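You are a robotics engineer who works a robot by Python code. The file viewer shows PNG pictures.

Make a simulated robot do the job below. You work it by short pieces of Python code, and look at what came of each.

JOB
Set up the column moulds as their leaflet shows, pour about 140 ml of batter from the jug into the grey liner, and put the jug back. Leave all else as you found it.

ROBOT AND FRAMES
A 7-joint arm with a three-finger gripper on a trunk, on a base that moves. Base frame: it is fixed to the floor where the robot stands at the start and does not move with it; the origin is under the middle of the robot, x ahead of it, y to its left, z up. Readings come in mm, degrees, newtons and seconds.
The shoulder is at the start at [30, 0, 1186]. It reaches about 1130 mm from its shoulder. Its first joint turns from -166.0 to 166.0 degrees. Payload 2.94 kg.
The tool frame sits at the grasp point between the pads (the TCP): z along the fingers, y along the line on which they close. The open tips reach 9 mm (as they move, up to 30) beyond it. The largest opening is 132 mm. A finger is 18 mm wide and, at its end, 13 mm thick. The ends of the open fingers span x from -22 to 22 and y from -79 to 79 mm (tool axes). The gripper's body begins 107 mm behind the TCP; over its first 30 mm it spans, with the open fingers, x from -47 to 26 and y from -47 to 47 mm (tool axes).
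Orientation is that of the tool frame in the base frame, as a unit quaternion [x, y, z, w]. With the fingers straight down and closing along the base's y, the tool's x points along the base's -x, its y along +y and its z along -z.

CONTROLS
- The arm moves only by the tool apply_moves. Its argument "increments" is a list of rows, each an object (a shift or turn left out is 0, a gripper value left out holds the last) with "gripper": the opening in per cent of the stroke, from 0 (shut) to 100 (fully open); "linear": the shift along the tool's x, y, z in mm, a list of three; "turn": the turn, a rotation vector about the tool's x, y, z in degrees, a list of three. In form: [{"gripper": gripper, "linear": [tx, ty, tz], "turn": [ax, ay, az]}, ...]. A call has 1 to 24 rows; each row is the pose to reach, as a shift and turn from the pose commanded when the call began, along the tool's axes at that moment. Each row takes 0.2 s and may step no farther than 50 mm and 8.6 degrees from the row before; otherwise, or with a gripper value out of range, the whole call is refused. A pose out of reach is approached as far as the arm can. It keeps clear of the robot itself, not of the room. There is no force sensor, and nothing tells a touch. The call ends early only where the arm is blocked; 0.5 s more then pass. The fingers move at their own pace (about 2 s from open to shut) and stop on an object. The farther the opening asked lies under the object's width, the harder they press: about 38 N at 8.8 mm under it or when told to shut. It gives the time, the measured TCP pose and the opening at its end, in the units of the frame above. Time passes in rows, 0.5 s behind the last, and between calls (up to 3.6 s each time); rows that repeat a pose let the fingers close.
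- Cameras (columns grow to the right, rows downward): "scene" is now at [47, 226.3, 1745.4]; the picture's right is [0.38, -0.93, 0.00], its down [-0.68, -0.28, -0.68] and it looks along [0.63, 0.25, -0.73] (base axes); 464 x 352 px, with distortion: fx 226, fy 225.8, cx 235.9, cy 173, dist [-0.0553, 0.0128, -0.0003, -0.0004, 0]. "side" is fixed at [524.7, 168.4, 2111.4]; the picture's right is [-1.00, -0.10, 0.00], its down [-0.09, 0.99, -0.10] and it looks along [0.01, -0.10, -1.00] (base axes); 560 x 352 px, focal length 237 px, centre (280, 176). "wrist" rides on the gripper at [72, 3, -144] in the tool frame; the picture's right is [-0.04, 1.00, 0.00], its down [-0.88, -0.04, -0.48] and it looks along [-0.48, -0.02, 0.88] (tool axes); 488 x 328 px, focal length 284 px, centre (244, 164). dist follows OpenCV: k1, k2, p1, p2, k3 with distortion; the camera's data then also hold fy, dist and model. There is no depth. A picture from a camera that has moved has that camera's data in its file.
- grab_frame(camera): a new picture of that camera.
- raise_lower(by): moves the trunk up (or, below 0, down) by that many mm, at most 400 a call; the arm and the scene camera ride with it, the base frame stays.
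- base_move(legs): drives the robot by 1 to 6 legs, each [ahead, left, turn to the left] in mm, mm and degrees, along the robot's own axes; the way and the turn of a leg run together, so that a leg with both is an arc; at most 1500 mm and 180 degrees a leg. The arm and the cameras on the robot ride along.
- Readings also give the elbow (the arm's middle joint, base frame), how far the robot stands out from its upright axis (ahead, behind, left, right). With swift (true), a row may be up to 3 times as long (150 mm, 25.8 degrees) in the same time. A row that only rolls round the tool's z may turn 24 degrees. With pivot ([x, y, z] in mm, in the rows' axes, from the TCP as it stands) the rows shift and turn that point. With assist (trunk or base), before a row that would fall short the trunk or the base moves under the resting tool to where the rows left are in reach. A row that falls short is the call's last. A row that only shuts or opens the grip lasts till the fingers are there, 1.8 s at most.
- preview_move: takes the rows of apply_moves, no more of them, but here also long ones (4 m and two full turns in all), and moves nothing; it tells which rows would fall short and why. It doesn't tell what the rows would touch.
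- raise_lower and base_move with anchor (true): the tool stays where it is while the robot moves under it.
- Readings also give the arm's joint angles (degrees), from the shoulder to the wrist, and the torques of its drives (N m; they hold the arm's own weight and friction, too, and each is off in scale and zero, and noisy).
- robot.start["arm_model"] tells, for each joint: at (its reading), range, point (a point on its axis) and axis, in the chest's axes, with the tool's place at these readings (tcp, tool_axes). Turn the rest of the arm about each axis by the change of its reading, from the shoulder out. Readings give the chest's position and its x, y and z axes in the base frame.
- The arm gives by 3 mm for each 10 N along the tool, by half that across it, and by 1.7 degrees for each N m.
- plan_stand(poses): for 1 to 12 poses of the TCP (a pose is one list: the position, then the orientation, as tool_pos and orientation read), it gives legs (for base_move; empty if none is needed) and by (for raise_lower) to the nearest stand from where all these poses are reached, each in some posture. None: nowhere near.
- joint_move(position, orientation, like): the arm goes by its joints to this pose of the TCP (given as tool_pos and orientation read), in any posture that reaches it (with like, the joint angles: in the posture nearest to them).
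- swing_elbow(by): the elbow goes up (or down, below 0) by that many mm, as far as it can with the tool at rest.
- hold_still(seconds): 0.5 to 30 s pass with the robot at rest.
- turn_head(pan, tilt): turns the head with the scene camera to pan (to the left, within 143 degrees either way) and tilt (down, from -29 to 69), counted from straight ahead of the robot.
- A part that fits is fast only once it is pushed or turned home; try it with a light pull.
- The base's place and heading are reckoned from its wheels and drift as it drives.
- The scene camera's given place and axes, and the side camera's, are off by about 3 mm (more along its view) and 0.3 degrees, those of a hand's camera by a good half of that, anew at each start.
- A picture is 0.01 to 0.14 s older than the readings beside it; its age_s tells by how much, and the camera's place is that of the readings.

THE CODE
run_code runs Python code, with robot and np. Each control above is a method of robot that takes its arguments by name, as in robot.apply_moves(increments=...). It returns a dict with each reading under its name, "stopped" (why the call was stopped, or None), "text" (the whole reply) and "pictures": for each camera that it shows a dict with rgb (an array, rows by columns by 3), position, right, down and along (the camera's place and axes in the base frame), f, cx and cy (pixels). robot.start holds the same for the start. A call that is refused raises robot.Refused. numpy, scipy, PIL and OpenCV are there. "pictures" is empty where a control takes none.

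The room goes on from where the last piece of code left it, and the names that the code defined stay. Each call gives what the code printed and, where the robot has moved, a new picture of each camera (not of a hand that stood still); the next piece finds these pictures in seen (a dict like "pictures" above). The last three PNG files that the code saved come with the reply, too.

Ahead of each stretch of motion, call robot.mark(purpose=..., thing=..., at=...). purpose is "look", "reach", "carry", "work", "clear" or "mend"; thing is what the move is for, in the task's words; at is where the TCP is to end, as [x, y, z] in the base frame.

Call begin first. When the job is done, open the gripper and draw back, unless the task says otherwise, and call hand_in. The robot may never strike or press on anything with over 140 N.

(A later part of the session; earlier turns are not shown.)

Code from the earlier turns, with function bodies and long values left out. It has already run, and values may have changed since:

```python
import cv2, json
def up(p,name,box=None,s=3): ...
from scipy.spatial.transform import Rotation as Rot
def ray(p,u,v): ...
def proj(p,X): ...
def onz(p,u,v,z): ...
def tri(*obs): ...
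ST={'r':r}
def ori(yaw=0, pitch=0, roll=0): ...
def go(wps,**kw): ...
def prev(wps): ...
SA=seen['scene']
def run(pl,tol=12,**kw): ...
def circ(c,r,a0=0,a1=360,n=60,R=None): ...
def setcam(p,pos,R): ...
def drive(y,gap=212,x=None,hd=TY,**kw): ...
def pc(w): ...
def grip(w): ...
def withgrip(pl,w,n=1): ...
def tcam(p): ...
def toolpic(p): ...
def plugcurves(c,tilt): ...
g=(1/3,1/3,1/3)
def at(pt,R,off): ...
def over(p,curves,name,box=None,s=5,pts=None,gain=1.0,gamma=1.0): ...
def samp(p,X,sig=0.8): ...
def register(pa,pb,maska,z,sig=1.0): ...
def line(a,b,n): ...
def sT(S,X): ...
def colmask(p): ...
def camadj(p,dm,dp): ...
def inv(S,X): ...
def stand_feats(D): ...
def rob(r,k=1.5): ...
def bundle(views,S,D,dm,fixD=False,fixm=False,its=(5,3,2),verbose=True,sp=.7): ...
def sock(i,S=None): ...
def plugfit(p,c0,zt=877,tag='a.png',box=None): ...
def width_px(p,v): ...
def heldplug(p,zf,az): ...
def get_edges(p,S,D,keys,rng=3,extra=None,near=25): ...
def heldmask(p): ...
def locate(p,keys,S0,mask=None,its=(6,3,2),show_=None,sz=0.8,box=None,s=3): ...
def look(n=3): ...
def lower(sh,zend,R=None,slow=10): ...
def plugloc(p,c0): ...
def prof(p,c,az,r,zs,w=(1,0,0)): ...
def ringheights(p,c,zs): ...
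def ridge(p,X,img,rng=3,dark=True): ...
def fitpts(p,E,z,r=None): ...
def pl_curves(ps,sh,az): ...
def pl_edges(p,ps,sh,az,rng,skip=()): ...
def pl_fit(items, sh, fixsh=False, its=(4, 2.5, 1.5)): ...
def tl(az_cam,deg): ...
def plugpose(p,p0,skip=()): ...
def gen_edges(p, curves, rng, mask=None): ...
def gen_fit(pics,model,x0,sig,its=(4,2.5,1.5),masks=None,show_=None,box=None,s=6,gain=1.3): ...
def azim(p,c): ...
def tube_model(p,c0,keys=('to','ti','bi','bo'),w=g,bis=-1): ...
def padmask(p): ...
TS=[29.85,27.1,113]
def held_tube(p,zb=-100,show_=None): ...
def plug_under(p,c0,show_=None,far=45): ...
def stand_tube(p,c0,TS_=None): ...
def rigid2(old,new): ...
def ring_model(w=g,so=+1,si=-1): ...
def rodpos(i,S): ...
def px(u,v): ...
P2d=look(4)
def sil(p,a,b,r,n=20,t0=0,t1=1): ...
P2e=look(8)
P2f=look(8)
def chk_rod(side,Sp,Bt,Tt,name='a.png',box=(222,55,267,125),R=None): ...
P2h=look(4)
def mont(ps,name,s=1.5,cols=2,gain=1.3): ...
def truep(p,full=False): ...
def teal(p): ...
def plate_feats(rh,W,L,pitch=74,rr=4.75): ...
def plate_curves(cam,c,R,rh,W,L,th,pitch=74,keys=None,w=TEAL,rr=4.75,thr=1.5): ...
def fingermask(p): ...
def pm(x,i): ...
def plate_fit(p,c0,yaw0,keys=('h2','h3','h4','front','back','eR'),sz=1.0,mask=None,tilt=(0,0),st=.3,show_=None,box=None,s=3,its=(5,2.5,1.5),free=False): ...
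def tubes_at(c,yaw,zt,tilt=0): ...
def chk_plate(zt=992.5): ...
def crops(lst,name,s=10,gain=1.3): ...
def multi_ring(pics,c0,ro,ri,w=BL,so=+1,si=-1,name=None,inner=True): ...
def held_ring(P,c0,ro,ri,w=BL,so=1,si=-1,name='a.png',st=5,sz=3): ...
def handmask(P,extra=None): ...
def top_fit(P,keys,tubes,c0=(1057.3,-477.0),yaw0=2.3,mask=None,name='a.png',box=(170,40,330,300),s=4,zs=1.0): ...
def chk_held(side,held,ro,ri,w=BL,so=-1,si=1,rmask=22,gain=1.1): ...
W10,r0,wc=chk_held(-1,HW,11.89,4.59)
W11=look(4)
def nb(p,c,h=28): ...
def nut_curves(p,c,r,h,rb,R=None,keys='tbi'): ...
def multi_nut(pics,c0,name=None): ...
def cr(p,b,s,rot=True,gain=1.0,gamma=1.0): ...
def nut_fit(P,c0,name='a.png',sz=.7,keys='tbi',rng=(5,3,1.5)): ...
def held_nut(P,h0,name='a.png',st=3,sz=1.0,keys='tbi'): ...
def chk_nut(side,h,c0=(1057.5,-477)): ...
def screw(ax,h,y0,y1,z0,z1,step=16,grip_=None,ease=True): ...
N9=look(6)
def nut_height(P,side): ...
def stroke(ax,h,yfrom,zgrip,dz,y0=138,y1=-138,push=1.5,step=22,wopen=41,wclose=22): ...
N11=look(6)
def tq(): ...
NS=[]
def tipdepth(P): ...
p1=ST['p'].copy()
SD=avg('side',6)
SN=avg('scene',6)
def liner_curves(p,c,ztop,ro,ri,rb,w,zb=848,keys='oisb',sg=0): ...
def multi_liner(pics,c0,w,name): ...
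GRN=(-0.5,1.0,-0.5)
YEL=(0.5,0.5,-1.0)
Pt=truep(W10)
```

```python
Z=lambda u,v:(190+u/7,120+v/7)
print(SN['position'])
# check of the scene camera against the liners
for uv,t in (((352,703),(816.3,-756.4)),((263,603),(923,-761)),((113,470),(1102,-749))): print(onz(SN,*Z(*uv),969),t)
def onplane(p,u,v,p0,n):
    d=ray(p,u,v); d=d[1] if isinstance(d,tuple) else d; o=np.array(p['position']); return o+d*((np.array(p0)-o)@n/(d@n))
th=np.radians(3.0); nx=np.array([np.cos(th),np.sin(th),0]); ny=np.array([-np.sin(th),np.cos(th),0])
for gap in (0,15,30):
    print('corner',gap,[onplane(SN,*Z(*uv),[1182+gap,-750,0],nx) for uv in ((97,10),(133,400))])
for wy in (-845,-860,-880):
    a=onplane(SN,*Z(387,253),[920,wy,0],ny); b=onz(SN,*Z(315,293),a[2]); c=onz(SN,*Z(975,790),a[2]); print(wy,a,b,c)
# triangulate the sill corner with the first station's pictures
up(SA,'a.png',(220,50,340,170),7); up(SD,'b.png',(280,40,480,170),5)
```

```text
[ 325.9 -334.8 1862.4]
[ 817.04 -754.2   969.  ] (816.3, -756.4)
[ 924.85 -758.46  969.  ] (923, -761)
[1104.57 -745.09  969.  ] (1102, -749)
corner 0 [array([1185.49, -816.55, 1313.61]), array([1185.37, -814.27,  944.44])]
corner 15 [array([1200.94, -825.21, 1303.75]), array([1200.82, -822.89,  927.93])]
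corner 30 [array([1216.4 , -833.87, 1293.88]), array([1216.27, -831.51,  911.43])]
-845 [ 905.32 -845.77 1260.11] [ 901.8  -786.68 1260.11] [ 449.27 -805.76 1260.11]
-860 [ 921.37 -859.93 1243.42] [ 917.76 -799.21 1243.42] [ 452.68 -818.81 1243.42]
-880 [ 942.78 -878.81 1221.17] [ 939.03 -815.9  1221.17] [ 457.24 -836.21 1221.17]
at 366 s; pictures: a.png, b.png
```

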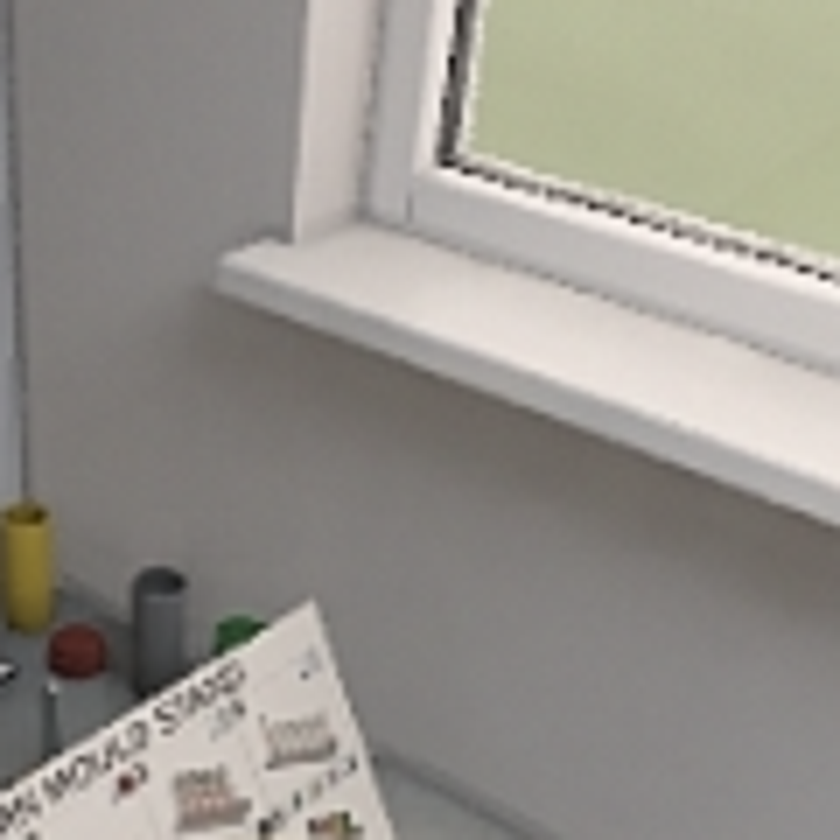

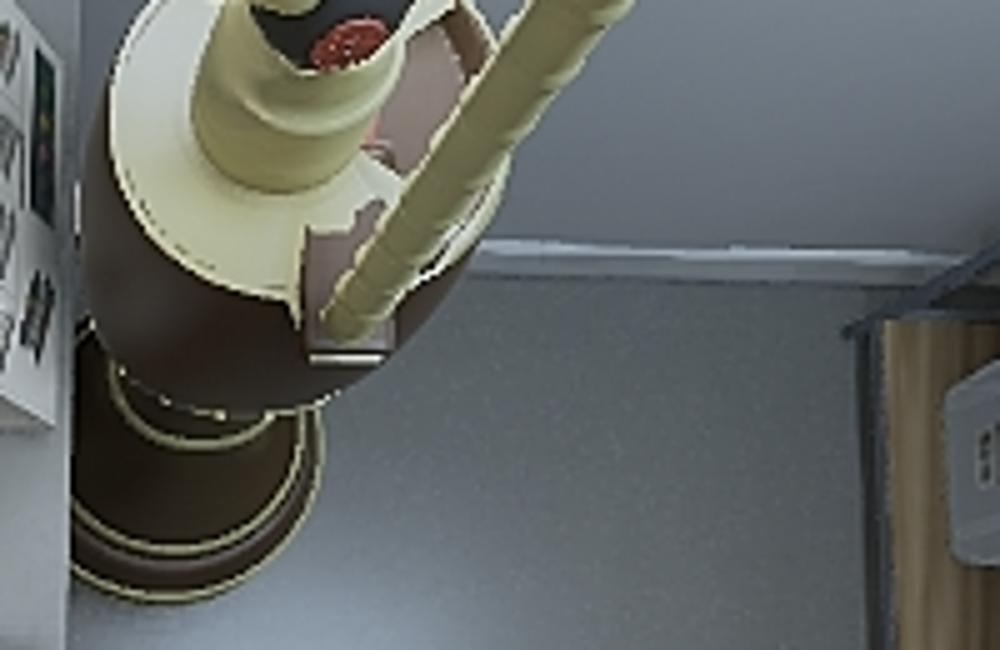

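```python
ZA=lambda u,v:(220+u/7,50+v/7)
a=[onz(SA,*ZA(*uv),969) for uv in ((28,513),(160,578))]; print(a, SA['position'])
off=np.mean([np.array([1104.6,-745.1,969])-a[0],np.array([924.9,-758.5,969])-a[1]],0); print('offset',off)
SAo=dict(SA); SAo['position']=np.array(SA['position'])+off
for ua,un in (((220,258),(315,293)),((272,238),(387,253)),((293,243),(420,265)),((365,220),(522,218)),((443,160),(630,160)),((216,287),(315,325))):
    print(tri((SAo,*ZA(*ua)),(SN,*Z(*un))))
```

```text
[array([1116.75, -726.58,  969.  ]), array([ 943.19, -741.41,  969.  ])] [  35.4  136.7 1753.3]
offset [-15.22 -17.8    0.  ]
(array([ 884.22, -773.29, 1278.12]), [0.3, 0.3])
(array([ 882.44, -828.15, 1281.73]), [2.0, 2.0])
(array([ 865.58, -837.48, 1279.55]), [0.3, 0.3])
(array([ 859.61, -916.19, 1281.51]), [1.4, 1.4])
(array([ 816.23, -954.78, 1332.5 ]), [0.5, 0.5])
(array([ 884.86, -772.53, 1254.19]), [0.8, 0.8])
at 366 s; pictures: none, as the robot has not moved
```

```python
AM=robot.start['arm_model']; print(AM)
RLn=ori(-87.5,13)
HL=np.array([-2.6,0,15.5])
tg=at([911,-765.5,971.5],RLn,HL); hv=tg-RLn.apply([0,0,42]); print(tg,hv)
wps=[(p1+[-30,-30,50],ori(-128,2),pc(68)),(np.array([935,-640,1075.]),ori(-92,12),pc(68)),(hv-RLn.apply([0,0,25]),RLn,pc(68)),(hv,RLn,pc(68))]
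prev(wps+[(tg,RLn)])
```

```text
{'at': [-63.74, -1.56, 21.96, 102.71, 0.03, 56.73, 63.72], 'range': [[-164.0, 164.0], [-84.0, 118.0], [-26.0, 95.0], [2.0, 147.0], [-164.0, 164.0], [-115.0, 115.0], [-172.0, 172.0]], 'point': [[28.1, -3.7, -176.9], [27.8, -4.4, 1.1], [24.7, -10.7, 224.6], [76.0, 93.5, 420.2], [135.1, 213.2, 383.4], [239.4, 424.6, 231.0], [239.6, 425.0, 161.0]], 'axis': [[0.0019, 0.0037, -1.0], [-0.8968, 0.4425, -0.0001], [-0.8968, 0.4425, -0.0001], [-0.8968, 0.4425, -0.0001], [0.3717, 0.7532, -0.5427], [-0.8967, 0.4427, 0.0003], [0.0028, 0.0064, -1.0]], 'slides': [False, False, False, False, False, False, False], 'tcp': [240.2, 426.3, -36.9], 'tool_axes': [[-1.0, 0.0, -0.0028], [-0.0001, 1.0, 0.0064], [0.0028, 0.0064, -1.0]]}
[ 910.74 -759.49  986.02] [ 910.33 -750.05 1026.94]
every row is in reach
at 366 s; pictures: scene, wrist, side
```

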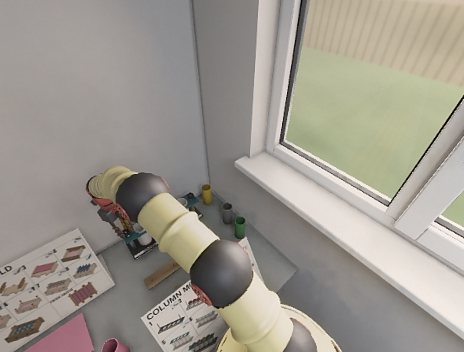

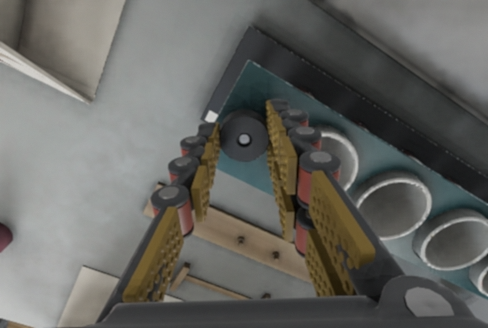

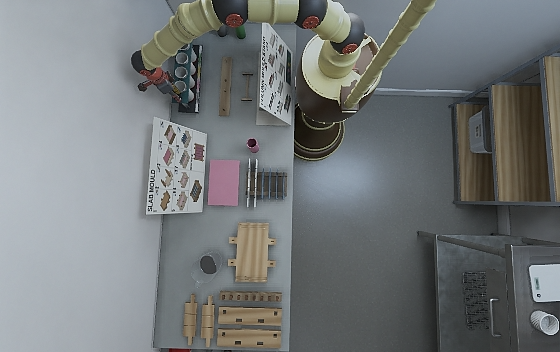

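```python
RLn=ori(-87.5,15)
HL=np.array([-2.9,0,15.5])
tg=at([911,-765.5,971.5],RLn,HL); hv=tg-RLn.apply([0,0,42]); print(tg,hv)
R_=ST['R']
robot.mark(purpose='clear',thing='left thumb nut',at=[float(v) for v in p1+[0,0,30]])
run([(p1+[0,0,0.5],R_,pc(46))]*3+[(p1+[0,0,10],R_,pc(50)),(p1+[-2,0,26],ori(-141,0),pc(60))])
M6=look(4); up(M6,'b.png',(170,40,330,200),5)
robot.mark(purpose='reach',thing='grey liner',at=[float(v) for v in tg])
go([(p1+[-40,-50,50],ori(-125,3),pc(68)),(np.array([930,-650,1075.]),ori(-90,15),pc(68)),(hv-RLn.apply([0,0,25]),RLn,pc(68)),(hv,RLn,pc(68))],blend=50,w=8.4)
print(ST['r']['stands out'])
K1=look(6)
def liner_fit(P,c0,w,name='a.png',keys='oisb',sz=1.0,mask=None,its=(6,3,1.5)):
    rz=P['res'][2]
    uv=proj(P,np.array([[*c0[:2],930]]))[0].astype(int)
    return gen_fit([P],lambda x,i:liner_curves(P,x[:2],x[2],25.5,22.3,25.3,w,zb=x[2]-121,keys=keys),[*c0[:2],969.2-rz],[6,6,sz],its=its,masks=[mask if mask is not None else handmask(P)],show_=name,box=(uv[0]-85,uv[1]-70,uv[0]+85,uv[1]+110),s=5)
xl=liner_fit(K1,[911,-765.5],g)
```

```text
[ 910.7  -758.69  985.72] [ 910.23 -747.83 1026.29]
t 367.1 pos [1056.8, -299.9, 1048.4] q [0.941, 0.34, 0.003, 0.0] w 60.4 J [-9.3, 44.8, 20.1, 57.8, 0.2, 56.5, 153.5] T [-2.64, -38.51, -25.89, -14.19, 0.09, 0.35, -0.01] elbow [685.5, -387.3, 1511.6] base [285.6, -473.6, 3.5] trunk [-360.0, 180.0]  
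res cam [ 7.6   6.69 -0.25  0.24 -0.38  0.56] tool [ 7.65  6.32 -1.5   0.11 -0.32  0.73] mean [ 8.24  6.31 -0.01  0.06 -0.18  0.71]
t 371.0 pos [922.2, -743.7, 1023.8] q [0.68, 0.722, -0.086, 0.094] w 68.5 J [22.7, 28.7, 30.9, 78.9, -22.2, 37.4, 85.1] T [-2.33, -32.54, -22.99, -11.89, -0.2, 0.0, -0.03] elbow [621.5, -578.5, 1566.3] base [285.6, -473.6, 3.5] trunk [-360.0, 180.0]  
[670.0, 270.0, 270.0, 339.0]
res cam [11.12  4.53 -4.53  0.53 -0.26  0.8 ] tool [11.97  4.13 -2.49  0.37 -0.19  0.96] mean [ 8.58  6.22 -0.56  0.1  -0.18  0.76]
fit [ 913.43 -763.27  973.58] sd [0.12 0.34 0.55] [{'o': 18, 'i': 19, 's0': 9, 's1': 11, 'b': 20}] rms 0.64
at 371 s; pictures: scene, wrist, side, b.png, a.png
```

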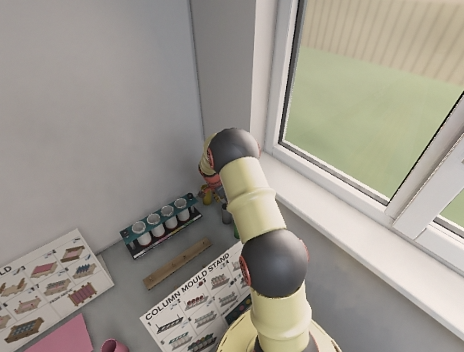

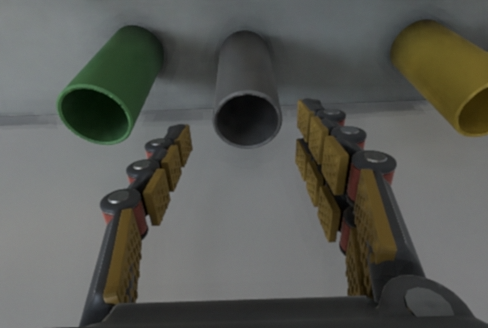

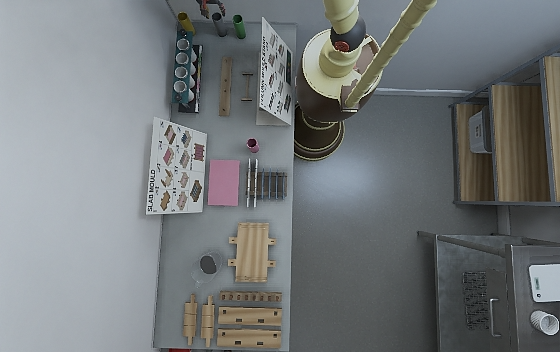

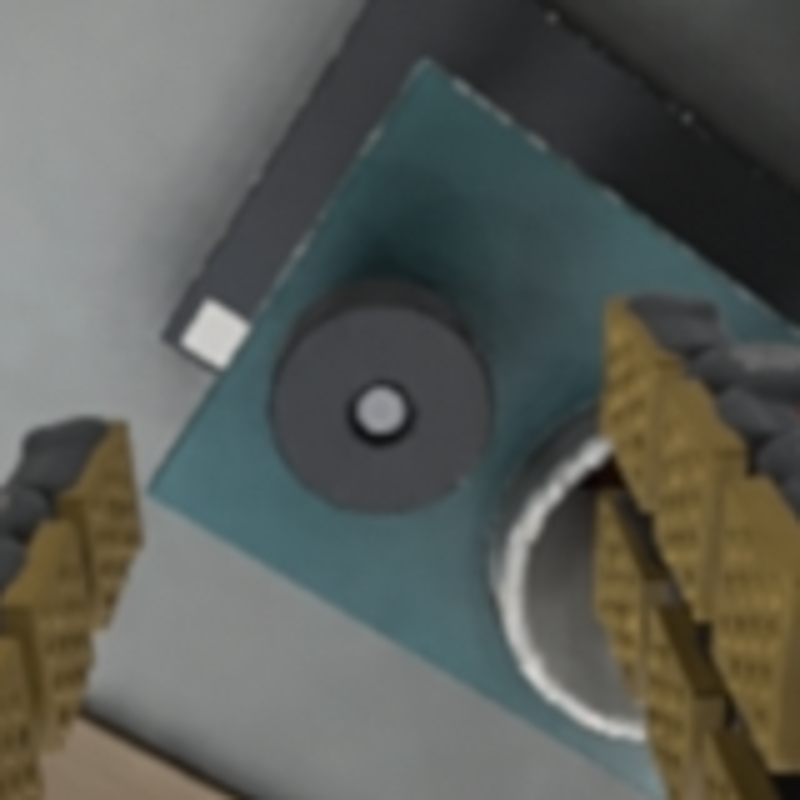

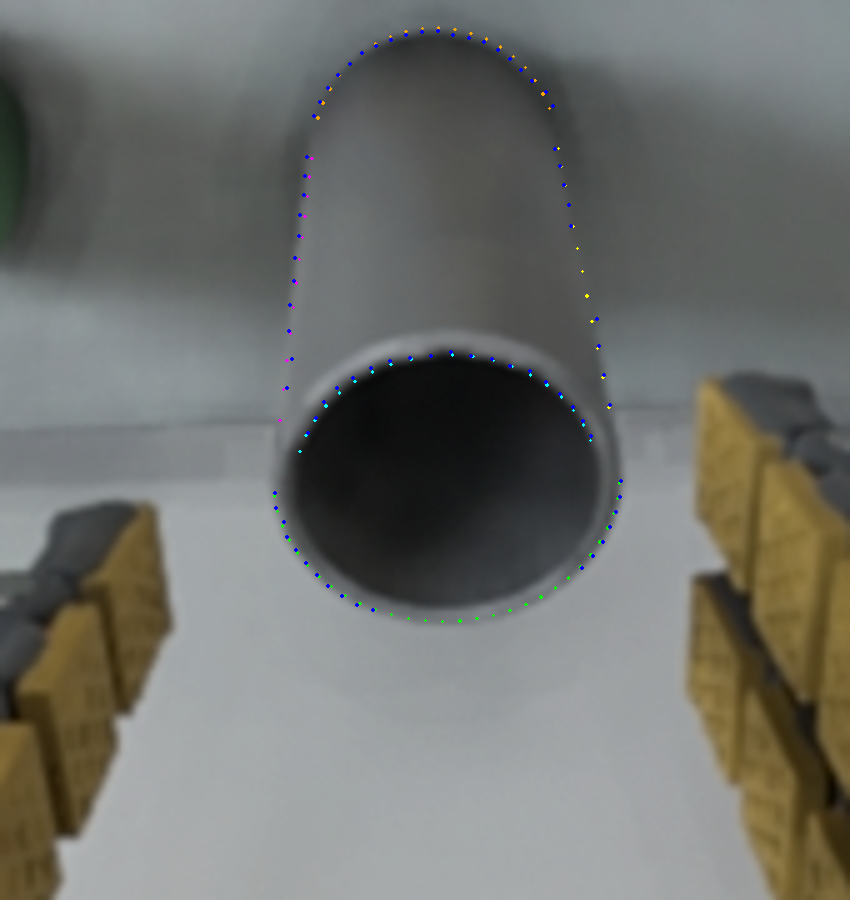

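```python
m0=np.zeros((328,488),np.uint8)
xg=liner_fit(K1,[805,-758],GRN,name=None,mask=m0); xy_=liner_fit(K1,[1090,-752],YEL,name=None,mask=m0)
tg=at([913.4,-763.4,973.0],RLn,HL); print(tg)
run([(tg-RLn.apply([0,0,d]),RLn,pc(w)) for d,w in ((33,67),(18,66),(6,64),(0,62),(0,43))])
print(ST['r']['stands out'])
robot.mark(purpose='carry',thing='grey liner',at=[1053.,-366.,1030.])
go([(tg+[0,1,14],RLn),(tg+[0,22,85],RLn)],v=34,acc=10,blend=10)
K2=look(6)
def held_liner(P,w,name='a.png',h0=HL,R=None,st=3,keys='oisb',H=121):
    R=R or ST['R']; Q=setcam(P,np.zeros(3),R); c0=R.apply(h0); az=azim(Q,c0)
    def m(x,i):
        Rr=Rot.from_rotvec(np.radians([x[3],x[4],0])); top=np.array(x[:3]); bot=top-Rr.apply([0,0,H-2]); d={}
        if 'o' in keys: d['o']=(circ(top,25.5,az+115,az+245,24,Rr),w,0,2)
        if 'i' in keys: d['i']=(circ(top,22.3,az-70,az+70,20,Rr),g,-1,2); d['i2']=(circ(top,22.3,az+110,az+250,20,Rr),g,-1,2)
        if 's' in keys:
            s_=sil(Q,top,bot,25.5,10,.4,.92); d['s0']=(s_[0],w,0,2); d['s1']=(s_[1],w,0,2)
        if 'b' in keys: d['b']=(circ(bot,25.3,az-75,az+75,24,Rr),w,0,2)
        return d
    x=gen_fit([Q],m,[*c0,0,0],[3,3,2,st,st],its=(5,3,1.5),masks=[padmask(P)],show_=name,box=(170,10,320,200),s=5,gain=1.5)
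    Rr=Rot.from_rotvec(np.radians([x[3],x[4],0])); print('top',x[:3],'bottom',x[:3]-Rr.apply([0,0,H])); return x
hl=held_liner(K2,g)
```

```text
fit [ 803.66 -758.38  974.01] sd [0.28 0.29 0.43] [{'o': 30, 'i': 20, 's0': 12, 's1': 12, 'b': 16}] rms 0.42
fit [1091.47 -754.1   972.2 ] sd [0.43 0.3  0.5 ] [{'o': 9, 'i': 12, 's0': 8, 's1': 12, 'b': 20}] rms 0.51
[ 913.1  -756.59  987.22]
t 373.5 pos [924.7, -752.7, 983.8] q [0.68, 0.722, -0.086, 0.094] w 50.2 J [23.3, 32.5, 32.0, 76.6, -23.7, 35.0, 86.4] T [-3.02, -32.84, -22.48, -11.32, -0.04, 0.42, -0.06] elbow [639.7, -585.7, 1542.1] base [285.6, -473.6, 3.5] trunk [-360.0, 180.0]  
[672.0, 270.0, 270.0, 348.0]
t 374.9 pos [925.5, -731.1, 1068.3] q [0.681, 0.722, -0.086, 0.093] w 50.2 J [21.4, 25.4, 29.5, 79.8, -20.6, 41.6, 84.1] T [-3.66, -32.97, -23.81, -12.2, -0.41, 0.02, 0.07] elbow [609.2, -563.8, 1591.9] base [285.6, -473.6, 3.5] trunk [-360.0, 180.0]  
res cam [12.49  4.35 -5.05  0.52 -0.    0.79] tool [12.4   3.49 -3.92  0.46 -0.12  0.87] mean [ 9.06  5.87 -1.21  0.14 -0.16  0.8 ]
fit [  0.31  -5.56 -12.14  -0.22   0.31] sd [0.12 0.28 0.31 0.12 0.1 ] [{'o': 24, 'i': 19, 'i2': 20, 's0': 10, 's1': 9, 'b': 23}] rms 0.17
top [  0.31  -5.56 -12.14] bottom [  -0.34   -6.03 -133.13]
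at 375 s; pictures: scene, wrist, side, a.png
```

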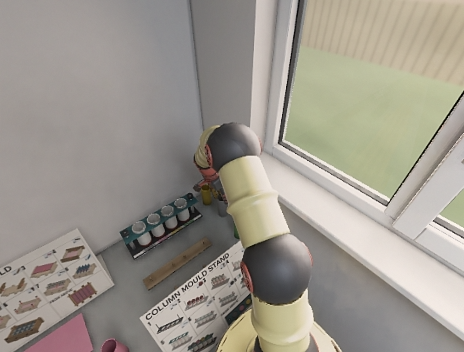

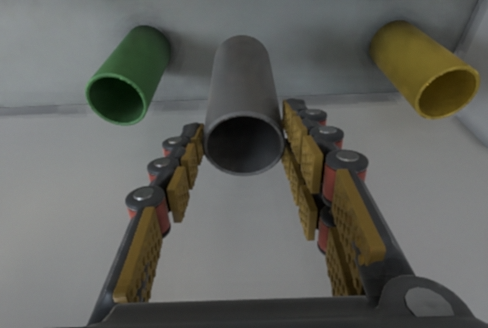

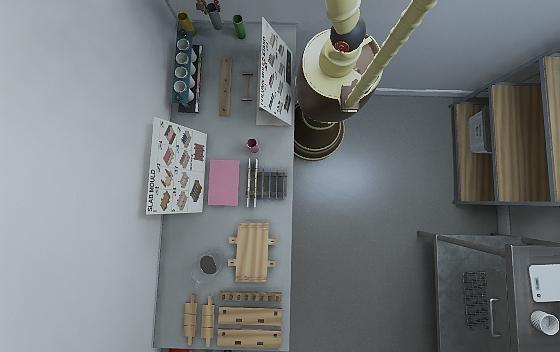

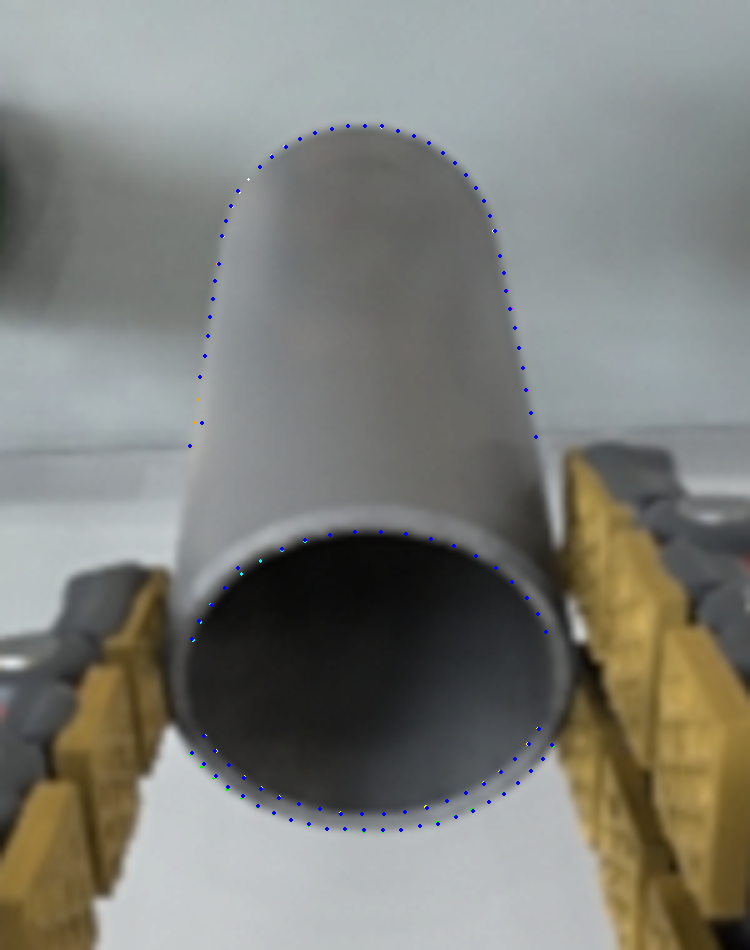

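```python
def tube_c(k,c=(1057.4,-477.2),yaw=2.25): return np.r_[c,991.]+Rot.from_euler('z',yaw,degrees=True).apply([0,74*(2.5-k),0])
def offs(x,H=121): 
    Rr=Rot.from_rotvec(np.radians([x[3],x[4],0])); return x[:3].copy(),x[:3]-Rr.apply([0,0,H])
Tt,Bt=offs(hl)
hv=tube_c(1)+[0,0,11]-Bt; print(hv)
go([(np.array([925,-660,1150.]),RLn),(np.array([1040,-390,1165.]),RLn),(hv+[0,0,10],RLn),(hv,RLn)],blend=45)
K3=look(8)
def tube_under(P,k,hl,name='a.png'):
    rz=P['res'][2]; T_,B2=offs(hl); T_=T_+P['tp']; B2=B2+P['tp']
    mk=handmask(P); pts=np.vstack([proj(P,circ(T_,27.5)),proj(P,circ(B2+[0,0,2],27.2))]).astype(np.float32)
    cv2.fillConvexPoly(mk,cv2.convexHull(pts).astype(np.int32),1)
    c0=tube_c(k)-[0,0,rz]; az=azim(P,c0)
    def m(x,i):
        R=Rot.from_euler('z',2.25,degrees=True); c=np.array(x[:3]); pc_=c-R.apply([0,74*(2.5-k),11])
        d={'o':(circ(c,29.7,0,357,120),g,+1,3),'i':(circ(c,26.8,0,357,120),g,-1,3)}
        d.update(plate_curves(P['position'],pc_+R.apply([x[3],x[4],0]),R,31,79.6,379.5,4.8,keys=['front','back','eL','eR']))
        return d
    x=gen_fit([P],m,[*c0,0,0],[5,5,0.8,.5,.5],its=(4,2.5,1.5),masks=[mk],show_=name,box=(185,0,300,110),s=9,gain=1.2)
    print('tube',x[:3],'liner bottom',B2,'shift',x[:2]-B2[:2]); return x[:3],B2
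tc,Bw=tube_under(K3,1,hl)
hl2=held_liner(K3,g,name='b.png',keys='oi')
```

```text
[1053.38 -360.26 1135.13]
t 378.3 pos [1060.9, -353.2, 1135.1] q [0.68, 0.722, -0.086, 0.093] w 50.2 J [-10.4, 41.6, 17.7, 56.3, -15.6, 67.6, 107.3] T [-3.57, -38.33, -26.27, -14.86, -0.46, 0.42, -0.01] elbow [669.3, -382.9, 1541.3] base [285.6, -473.5, 3.5] trunk [-360.0, 180.0]  
res cam [ 8.18  6.22 -0.89  0.43  0.01  0.78] tool [ 7.52  7.06 -0.03  0.45 -0.11  0.95] mean [ 8.97  5.83 -1.35  0.2  -0.15  0.8 ]
fit [1053.86 -366.94  992.4    -0.84   -0.29] sd [0.12 0.18 0.49 0.16 0.47] [{'o': 62, 'i': 31, 'front': 35, 'back': 37, 'eR': 7}] rms 0.4
tube [1053.86 -366.94  992.4 ] liner bottom [1053.04 -366.29 1002.  ] shift [ 0.82 -0.66]
fit [  0.29  -5.92 -12.62   0.07  -0.25] sd [0.13 0.72 0.91 0.67 0.6 ] [{'o': 23, 'i': 20, 'i2': 20}] rms 0.28
top [  0.29  -5.92 -12.62] bottom [   0.81   -5.77 -133.62]
at 378 s; pictures: scene, wrist, side, a.png, b.png
```

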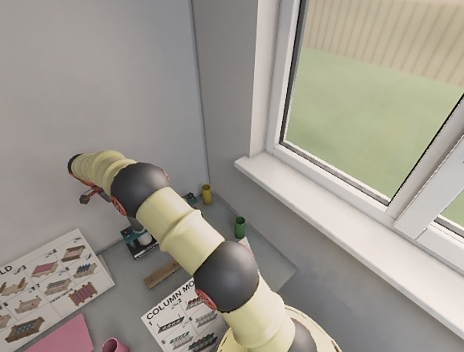

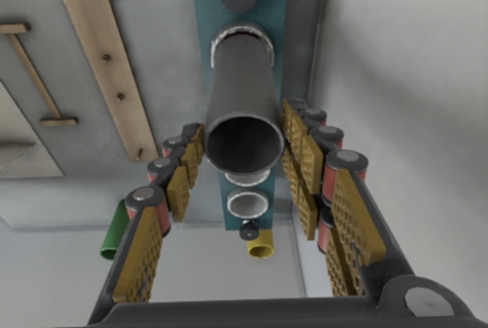

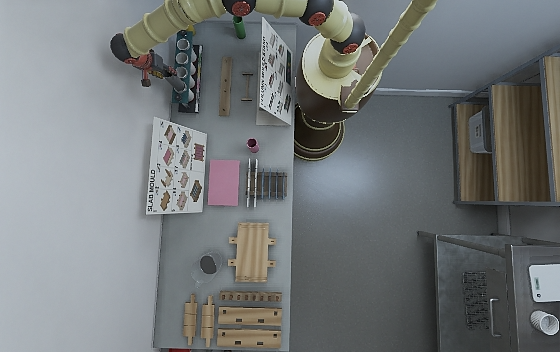

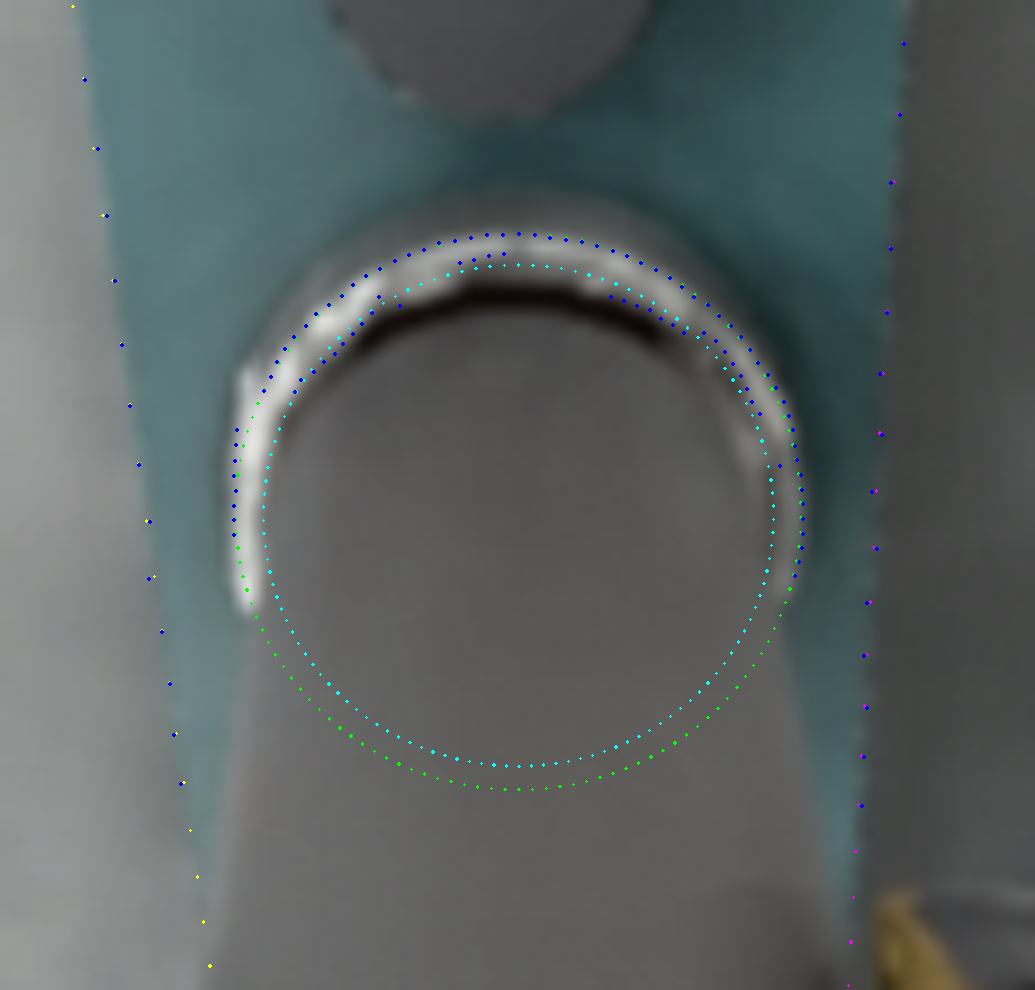

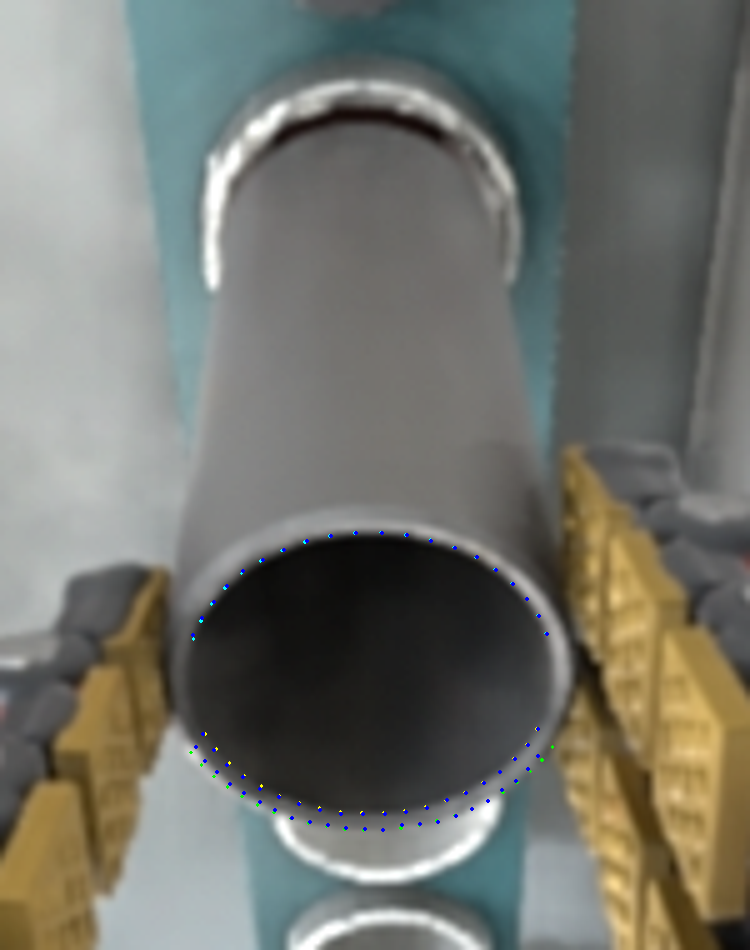

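```python
p1=ST['p']+[0.8,-0.65,0]
run([(p1+[0,0,-z],RLn,None) for z in (3,7,11,16,24,36)])
K4=look(4); up(K4,'a.png',(170,10,320,200),4)
```

```text
t 380.7 pos [1062.0, -352.8, 1100.3] q [0.68, 0.722, -0.087, 0.094] w 50.2 J [-10.3, 43.1, 19.0, 56.5, -16.0, 64.5, 108.2] T [-2.99, -38.58, -25.81, -14.46, -0.49, 0.39, -0.08] elbow [675.1, -383.6, 1529.8] base [285.6, -473.6, 3.5] trunk [-360.0, 180.0]  
res cam [ 6.92  6.41 -0.64  0.35 -0.13  0.76] tool [ 7.82  8.11  1.17  0.29 -0.11  0.95] mean [ 8.79  5.87 -1.27  0.24 -0.14  0.84]
at 381 s; pictures: scene, wrist, side, a.png
```

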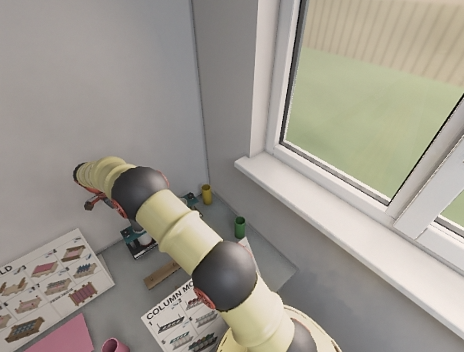

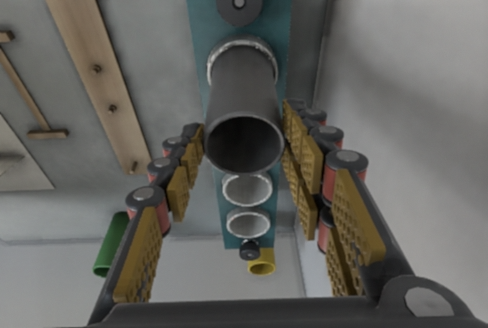

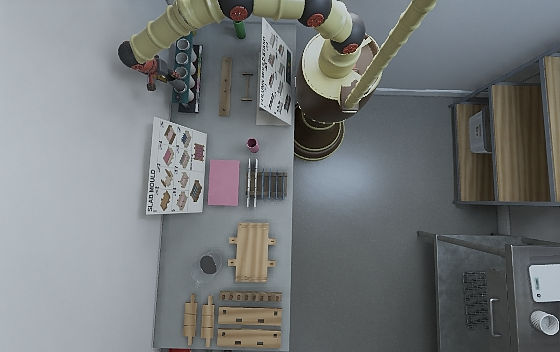

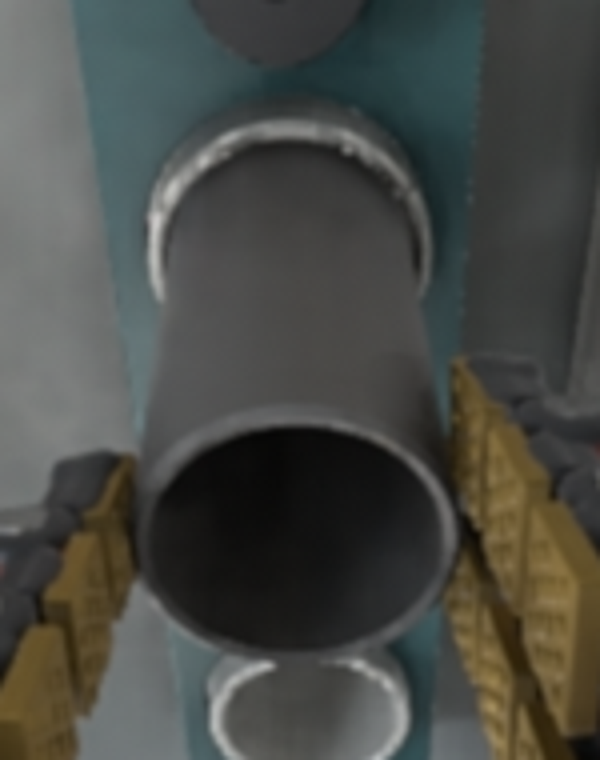

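```python
p2=ST['p'].copy()
run([(np.array([p2[0]-0.2*f,p2[1]-0.3*f,z]),RLn,None) for f,z in ((.2,1089),(.4,1073),(.6,1057),(.8,1043),(1,1034),(1,1029),(1,1026))])
K5=look(4); up(K5,'a.png',(150,10,340,220),4)
def proud(P,k,hl):
    import io,contextlib
    with contextlib.redirect_stdout(io.StringIO()):
        h=held_liner(P,g,name=None,keys='oi')
    rz=P['res'][2]; kk=k+1 if k<4 else k-1
    top=P['tp']+h[:3]
    print('liner top true z',top[2]+rz,'over tube',top[2]+rz-991,'in hand',h[:3])
proud(K5,1,hl)
```

```text
t 382.3 pos [1061.4, -354.7, 1026.7] q [0.681, 0.721, -0.087, 0.093] w 50.2 J [-10.3, 47.6, 21.1, 55.4, -16.7, 59.4, 109.8] T [-3.85, -39.05, -25.28, -13.49, -0.35, 0.02, 0.1] elbow [696.8, -378.6, 1487.6] base [285.6, -473.6, 3.5] trunk [-360.0, 180.0]  
res cam [ 7.63  6.19 -0.35  0.53  0.02  0.77] tool [ 7.42  6.51  0.7   0.37 -0.05  0.78] mean [ 8.8   5.92 -1.24  0.29 -0.12  0.88]
liner top true z 1013.4379248269454 over tube 22.43792482694539 in hand [  0.27  -6.07 -12.74]
at 382 s; pictures: scene, wrist, side, a.png
```

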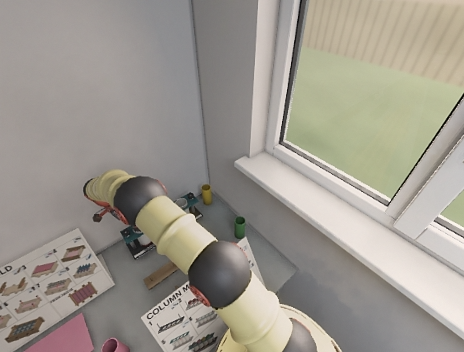

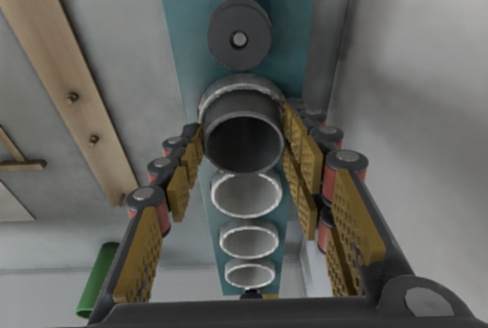

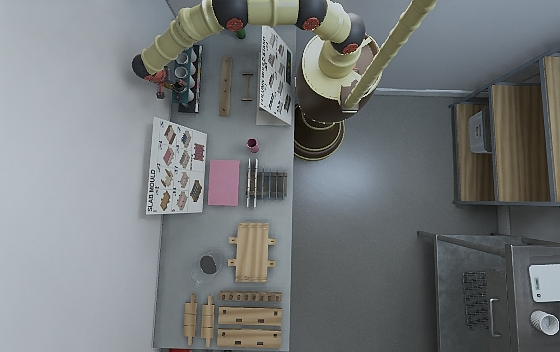

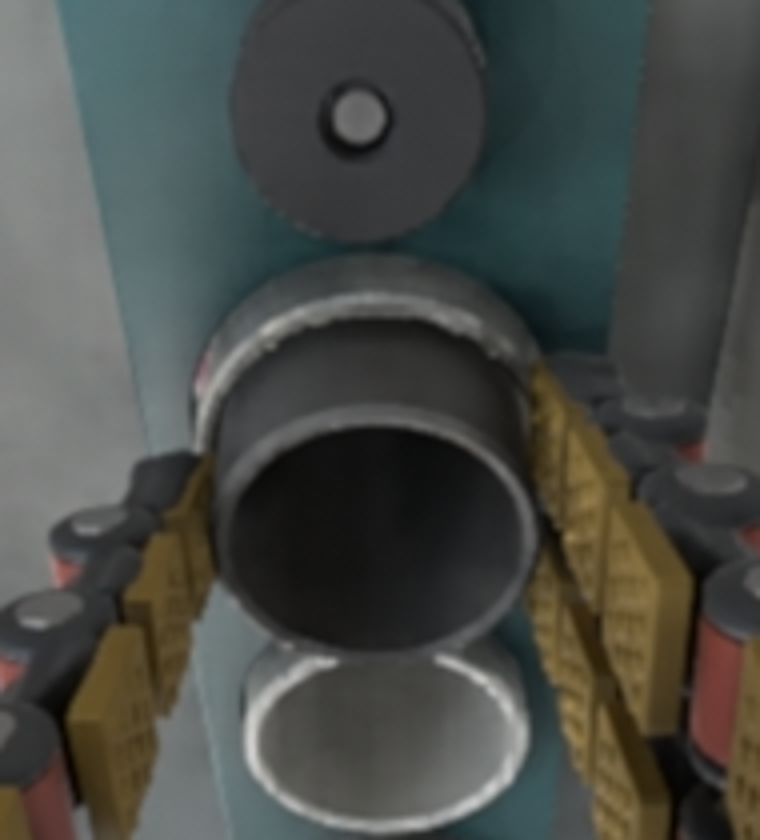

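```python
p2=ST['p'].copy()
run([(np.r_[p2[:2],z],RLn,None) for z in (1023.5,1021.5)])
K6=look(4); up(K6,'a.png',(150,10,340,220),4); proud(K6,1,hl)
```

```text
t 382.9 pos [1061.6, -354.5, 1026.6] q [0.68, 0.721, -0.088, 0.094] w 50.2 J [-10.3, 48.1, 20.9, 54.9, -16.7, 59.7, 109.8] T [-2.79, -33.26, -21.07, -11.11, 0.0, -0.53, 0.04] elbow [695.6, -377.3, 1487.7] base [285.6, -473.6, 3.5] trunk [-360.0, 180.0]  
res cam [7.81 6.36 3.97 0.47 0.03 0.77] tool [ 7.62  6.71  5.1   0.2  -0.04  0.86] mean [ 8.79  6.01 -0.61  0.34 -0.13  0.88]
liner top true z 1013.5331883870523 over tube 22.53318838705229 in hand [  0.25  -5.85 -12.5 ]
at 383 s; pictures: scene, wrist, side, a.png
```

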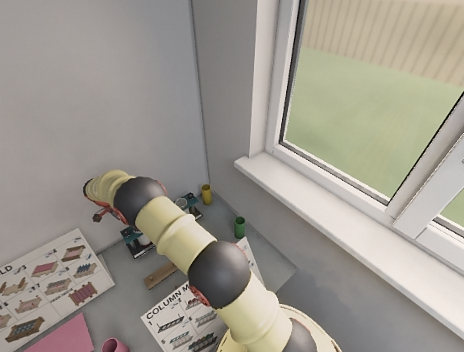

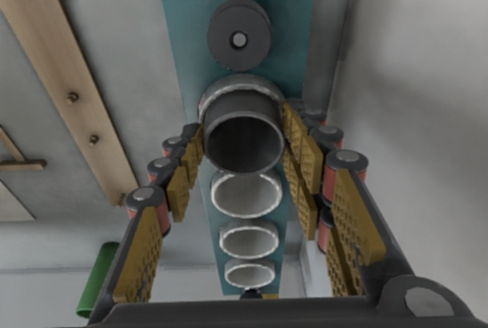

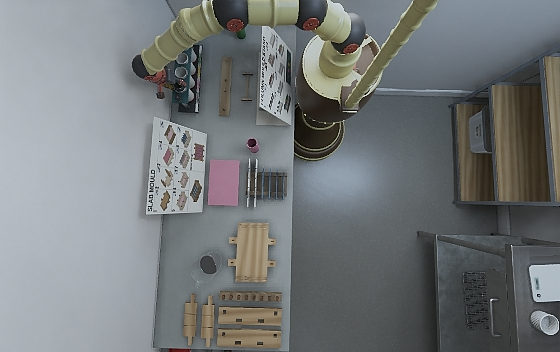

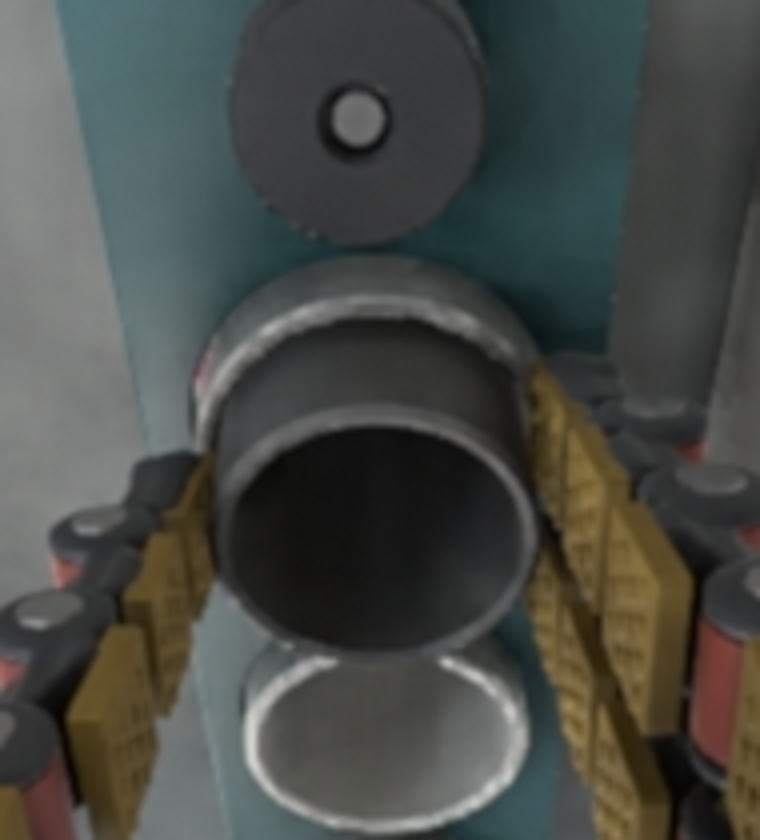

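```python
print(TS)
robot.mark(purpose='clear',thing='grey liner',at=[float(v) for v in p2+[0,0,40]])
p3=p2.copy(); p3[2]=1026.5
run([(p3,RLn,pc(66))]*3)
K7=look(4); up(K7,'a.png',(150,10,340,220),4); proud(K7,1,hl)
```

```text
[29.85, 27.1, 113]
t 383.9 pos [1061.3, -354.8, 1025.5] q [0.681, 0.721, -0.089, 0.093] w 65.5 J [-10.3, 47.7, 21.1, 55.3, -16.8, 59.6, 109.9] T [-2.8, -39.06, -25.51, -13.46, -0.36, 0.42, -0.09] elbow [695.9, -377.6, 1490.3] base [285.6, -473.6, 3.5] trunk [-360.0, 180.0]  
res cam [ 6.8   7.03 -0.16  0.27  0.    0.74] tool [ 7.32  6.41 -1.    0.2   0.11  0.76] mean [ 8.64  6.03 -0.62  0.36 -0.1   0.8 ]
liner top true z 1013.6585242952484 over tube 22.658524295248412 in hand [  0.7   -6.71 -12.26]
at 384 s; pictures: scene, wrist, side, a.png
```

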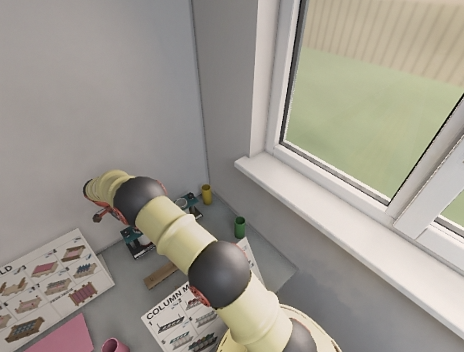

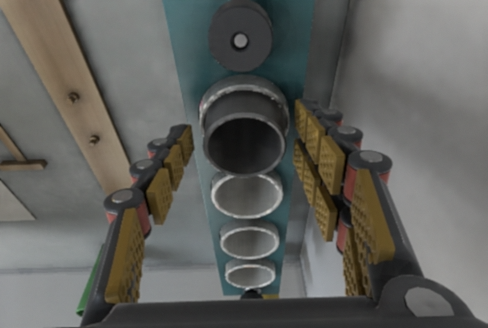

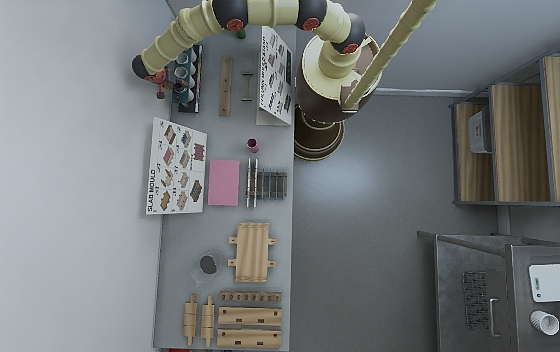

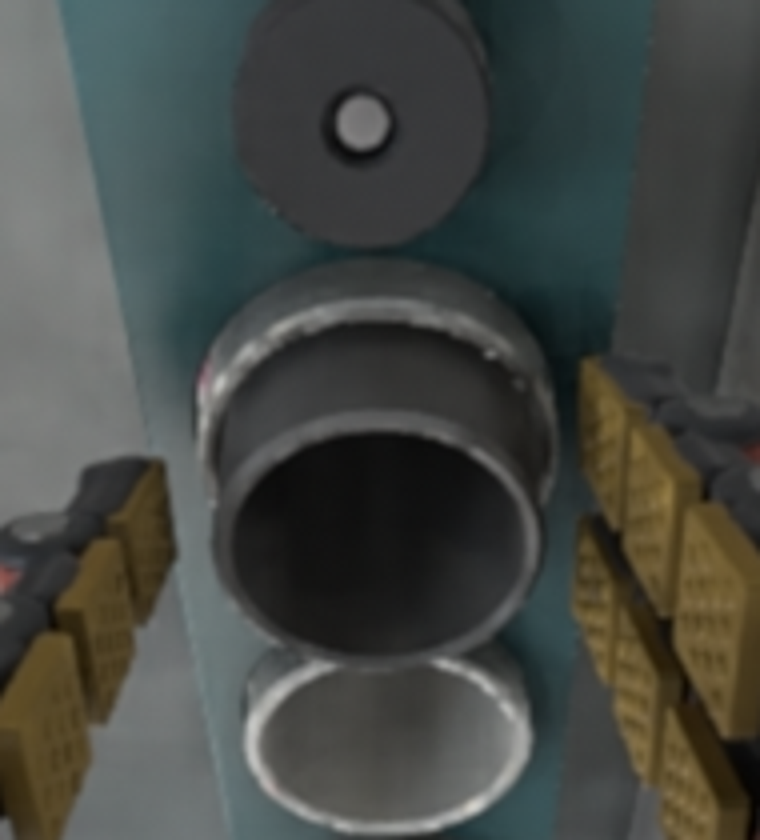

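```python
a=onz(SN,110.3,347,969); b=onz(SD,251.8,142.5,969); print(a,b, onz(SD,160+132/6,350/6,991), onz(SD,160+128/6,434/6,991))
pk=a[:2]-[4.5,3]
tg=at([*pk,970],RLn,HL); hv=tg-RLn.apply([0,0,45]); print(tg,hv)
wps=[(p3+[0,3,34],RLn,pc(68)),(p3+[-40,28,52],RLn,pc(68)),(hv+[30,-10,40],RLn,pc(68)),(hv,RLn,pc(68))]
r=prev(wps+[(tg,RLn)])
if 'every row' in r['text']:
    robot.mark(purpose='reach',thing='pink liner',at=[float(v) for v in tg])
    go(wps,blend=35)
    K8=look(6)
    PNK=(1.0,-1.0,0)
    xl=liner_fit(K8,pk,PNK,its=(9,5,3,1.5))
```

```text
[ 683.24 -105.19  969.  ] [688.86 -93.69 969.  ] [1078.18 -480.96  991.  ] [1071.56 -407.92  991.  ]
[ 678.44 -101.39  984.22] [ 677.94  -89.75 1027.69]
every row is in reach
t 387.0 pos [681.3, -89.3, 1027.8] q [0.68, 0.721, -0.089, 0.094] w 68.0 J [-47.8, 20.1, 36.4, 86.2, -13.2, 48.9, 147.9] T [-3.62, -29.15, -21.4, -10.42, -0.17, 0.73, -0.05] elbow [495.4, -249.2, 1595.7] base [285.6, -473.6, 3.5] trunk [-360.0, 180.0]  
res cam [ 4.23  0.75  0.45  0.16 -0.03  0.91] tool [3.36 0.45 0.11 0.12 0.03 0.85] mean [ 8.16  5.29 -0.47  0.36 -0.05  0.83]
fit [ 680.35 -110.54  971.19] sd [0.09 0.27 0.42] [{'o': 30, 'i': 20, 's0': 12, 's1': 12, 'b': 20}] rms 0.29
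at 387 s; pictures: scene, wrist, side, a.png
```

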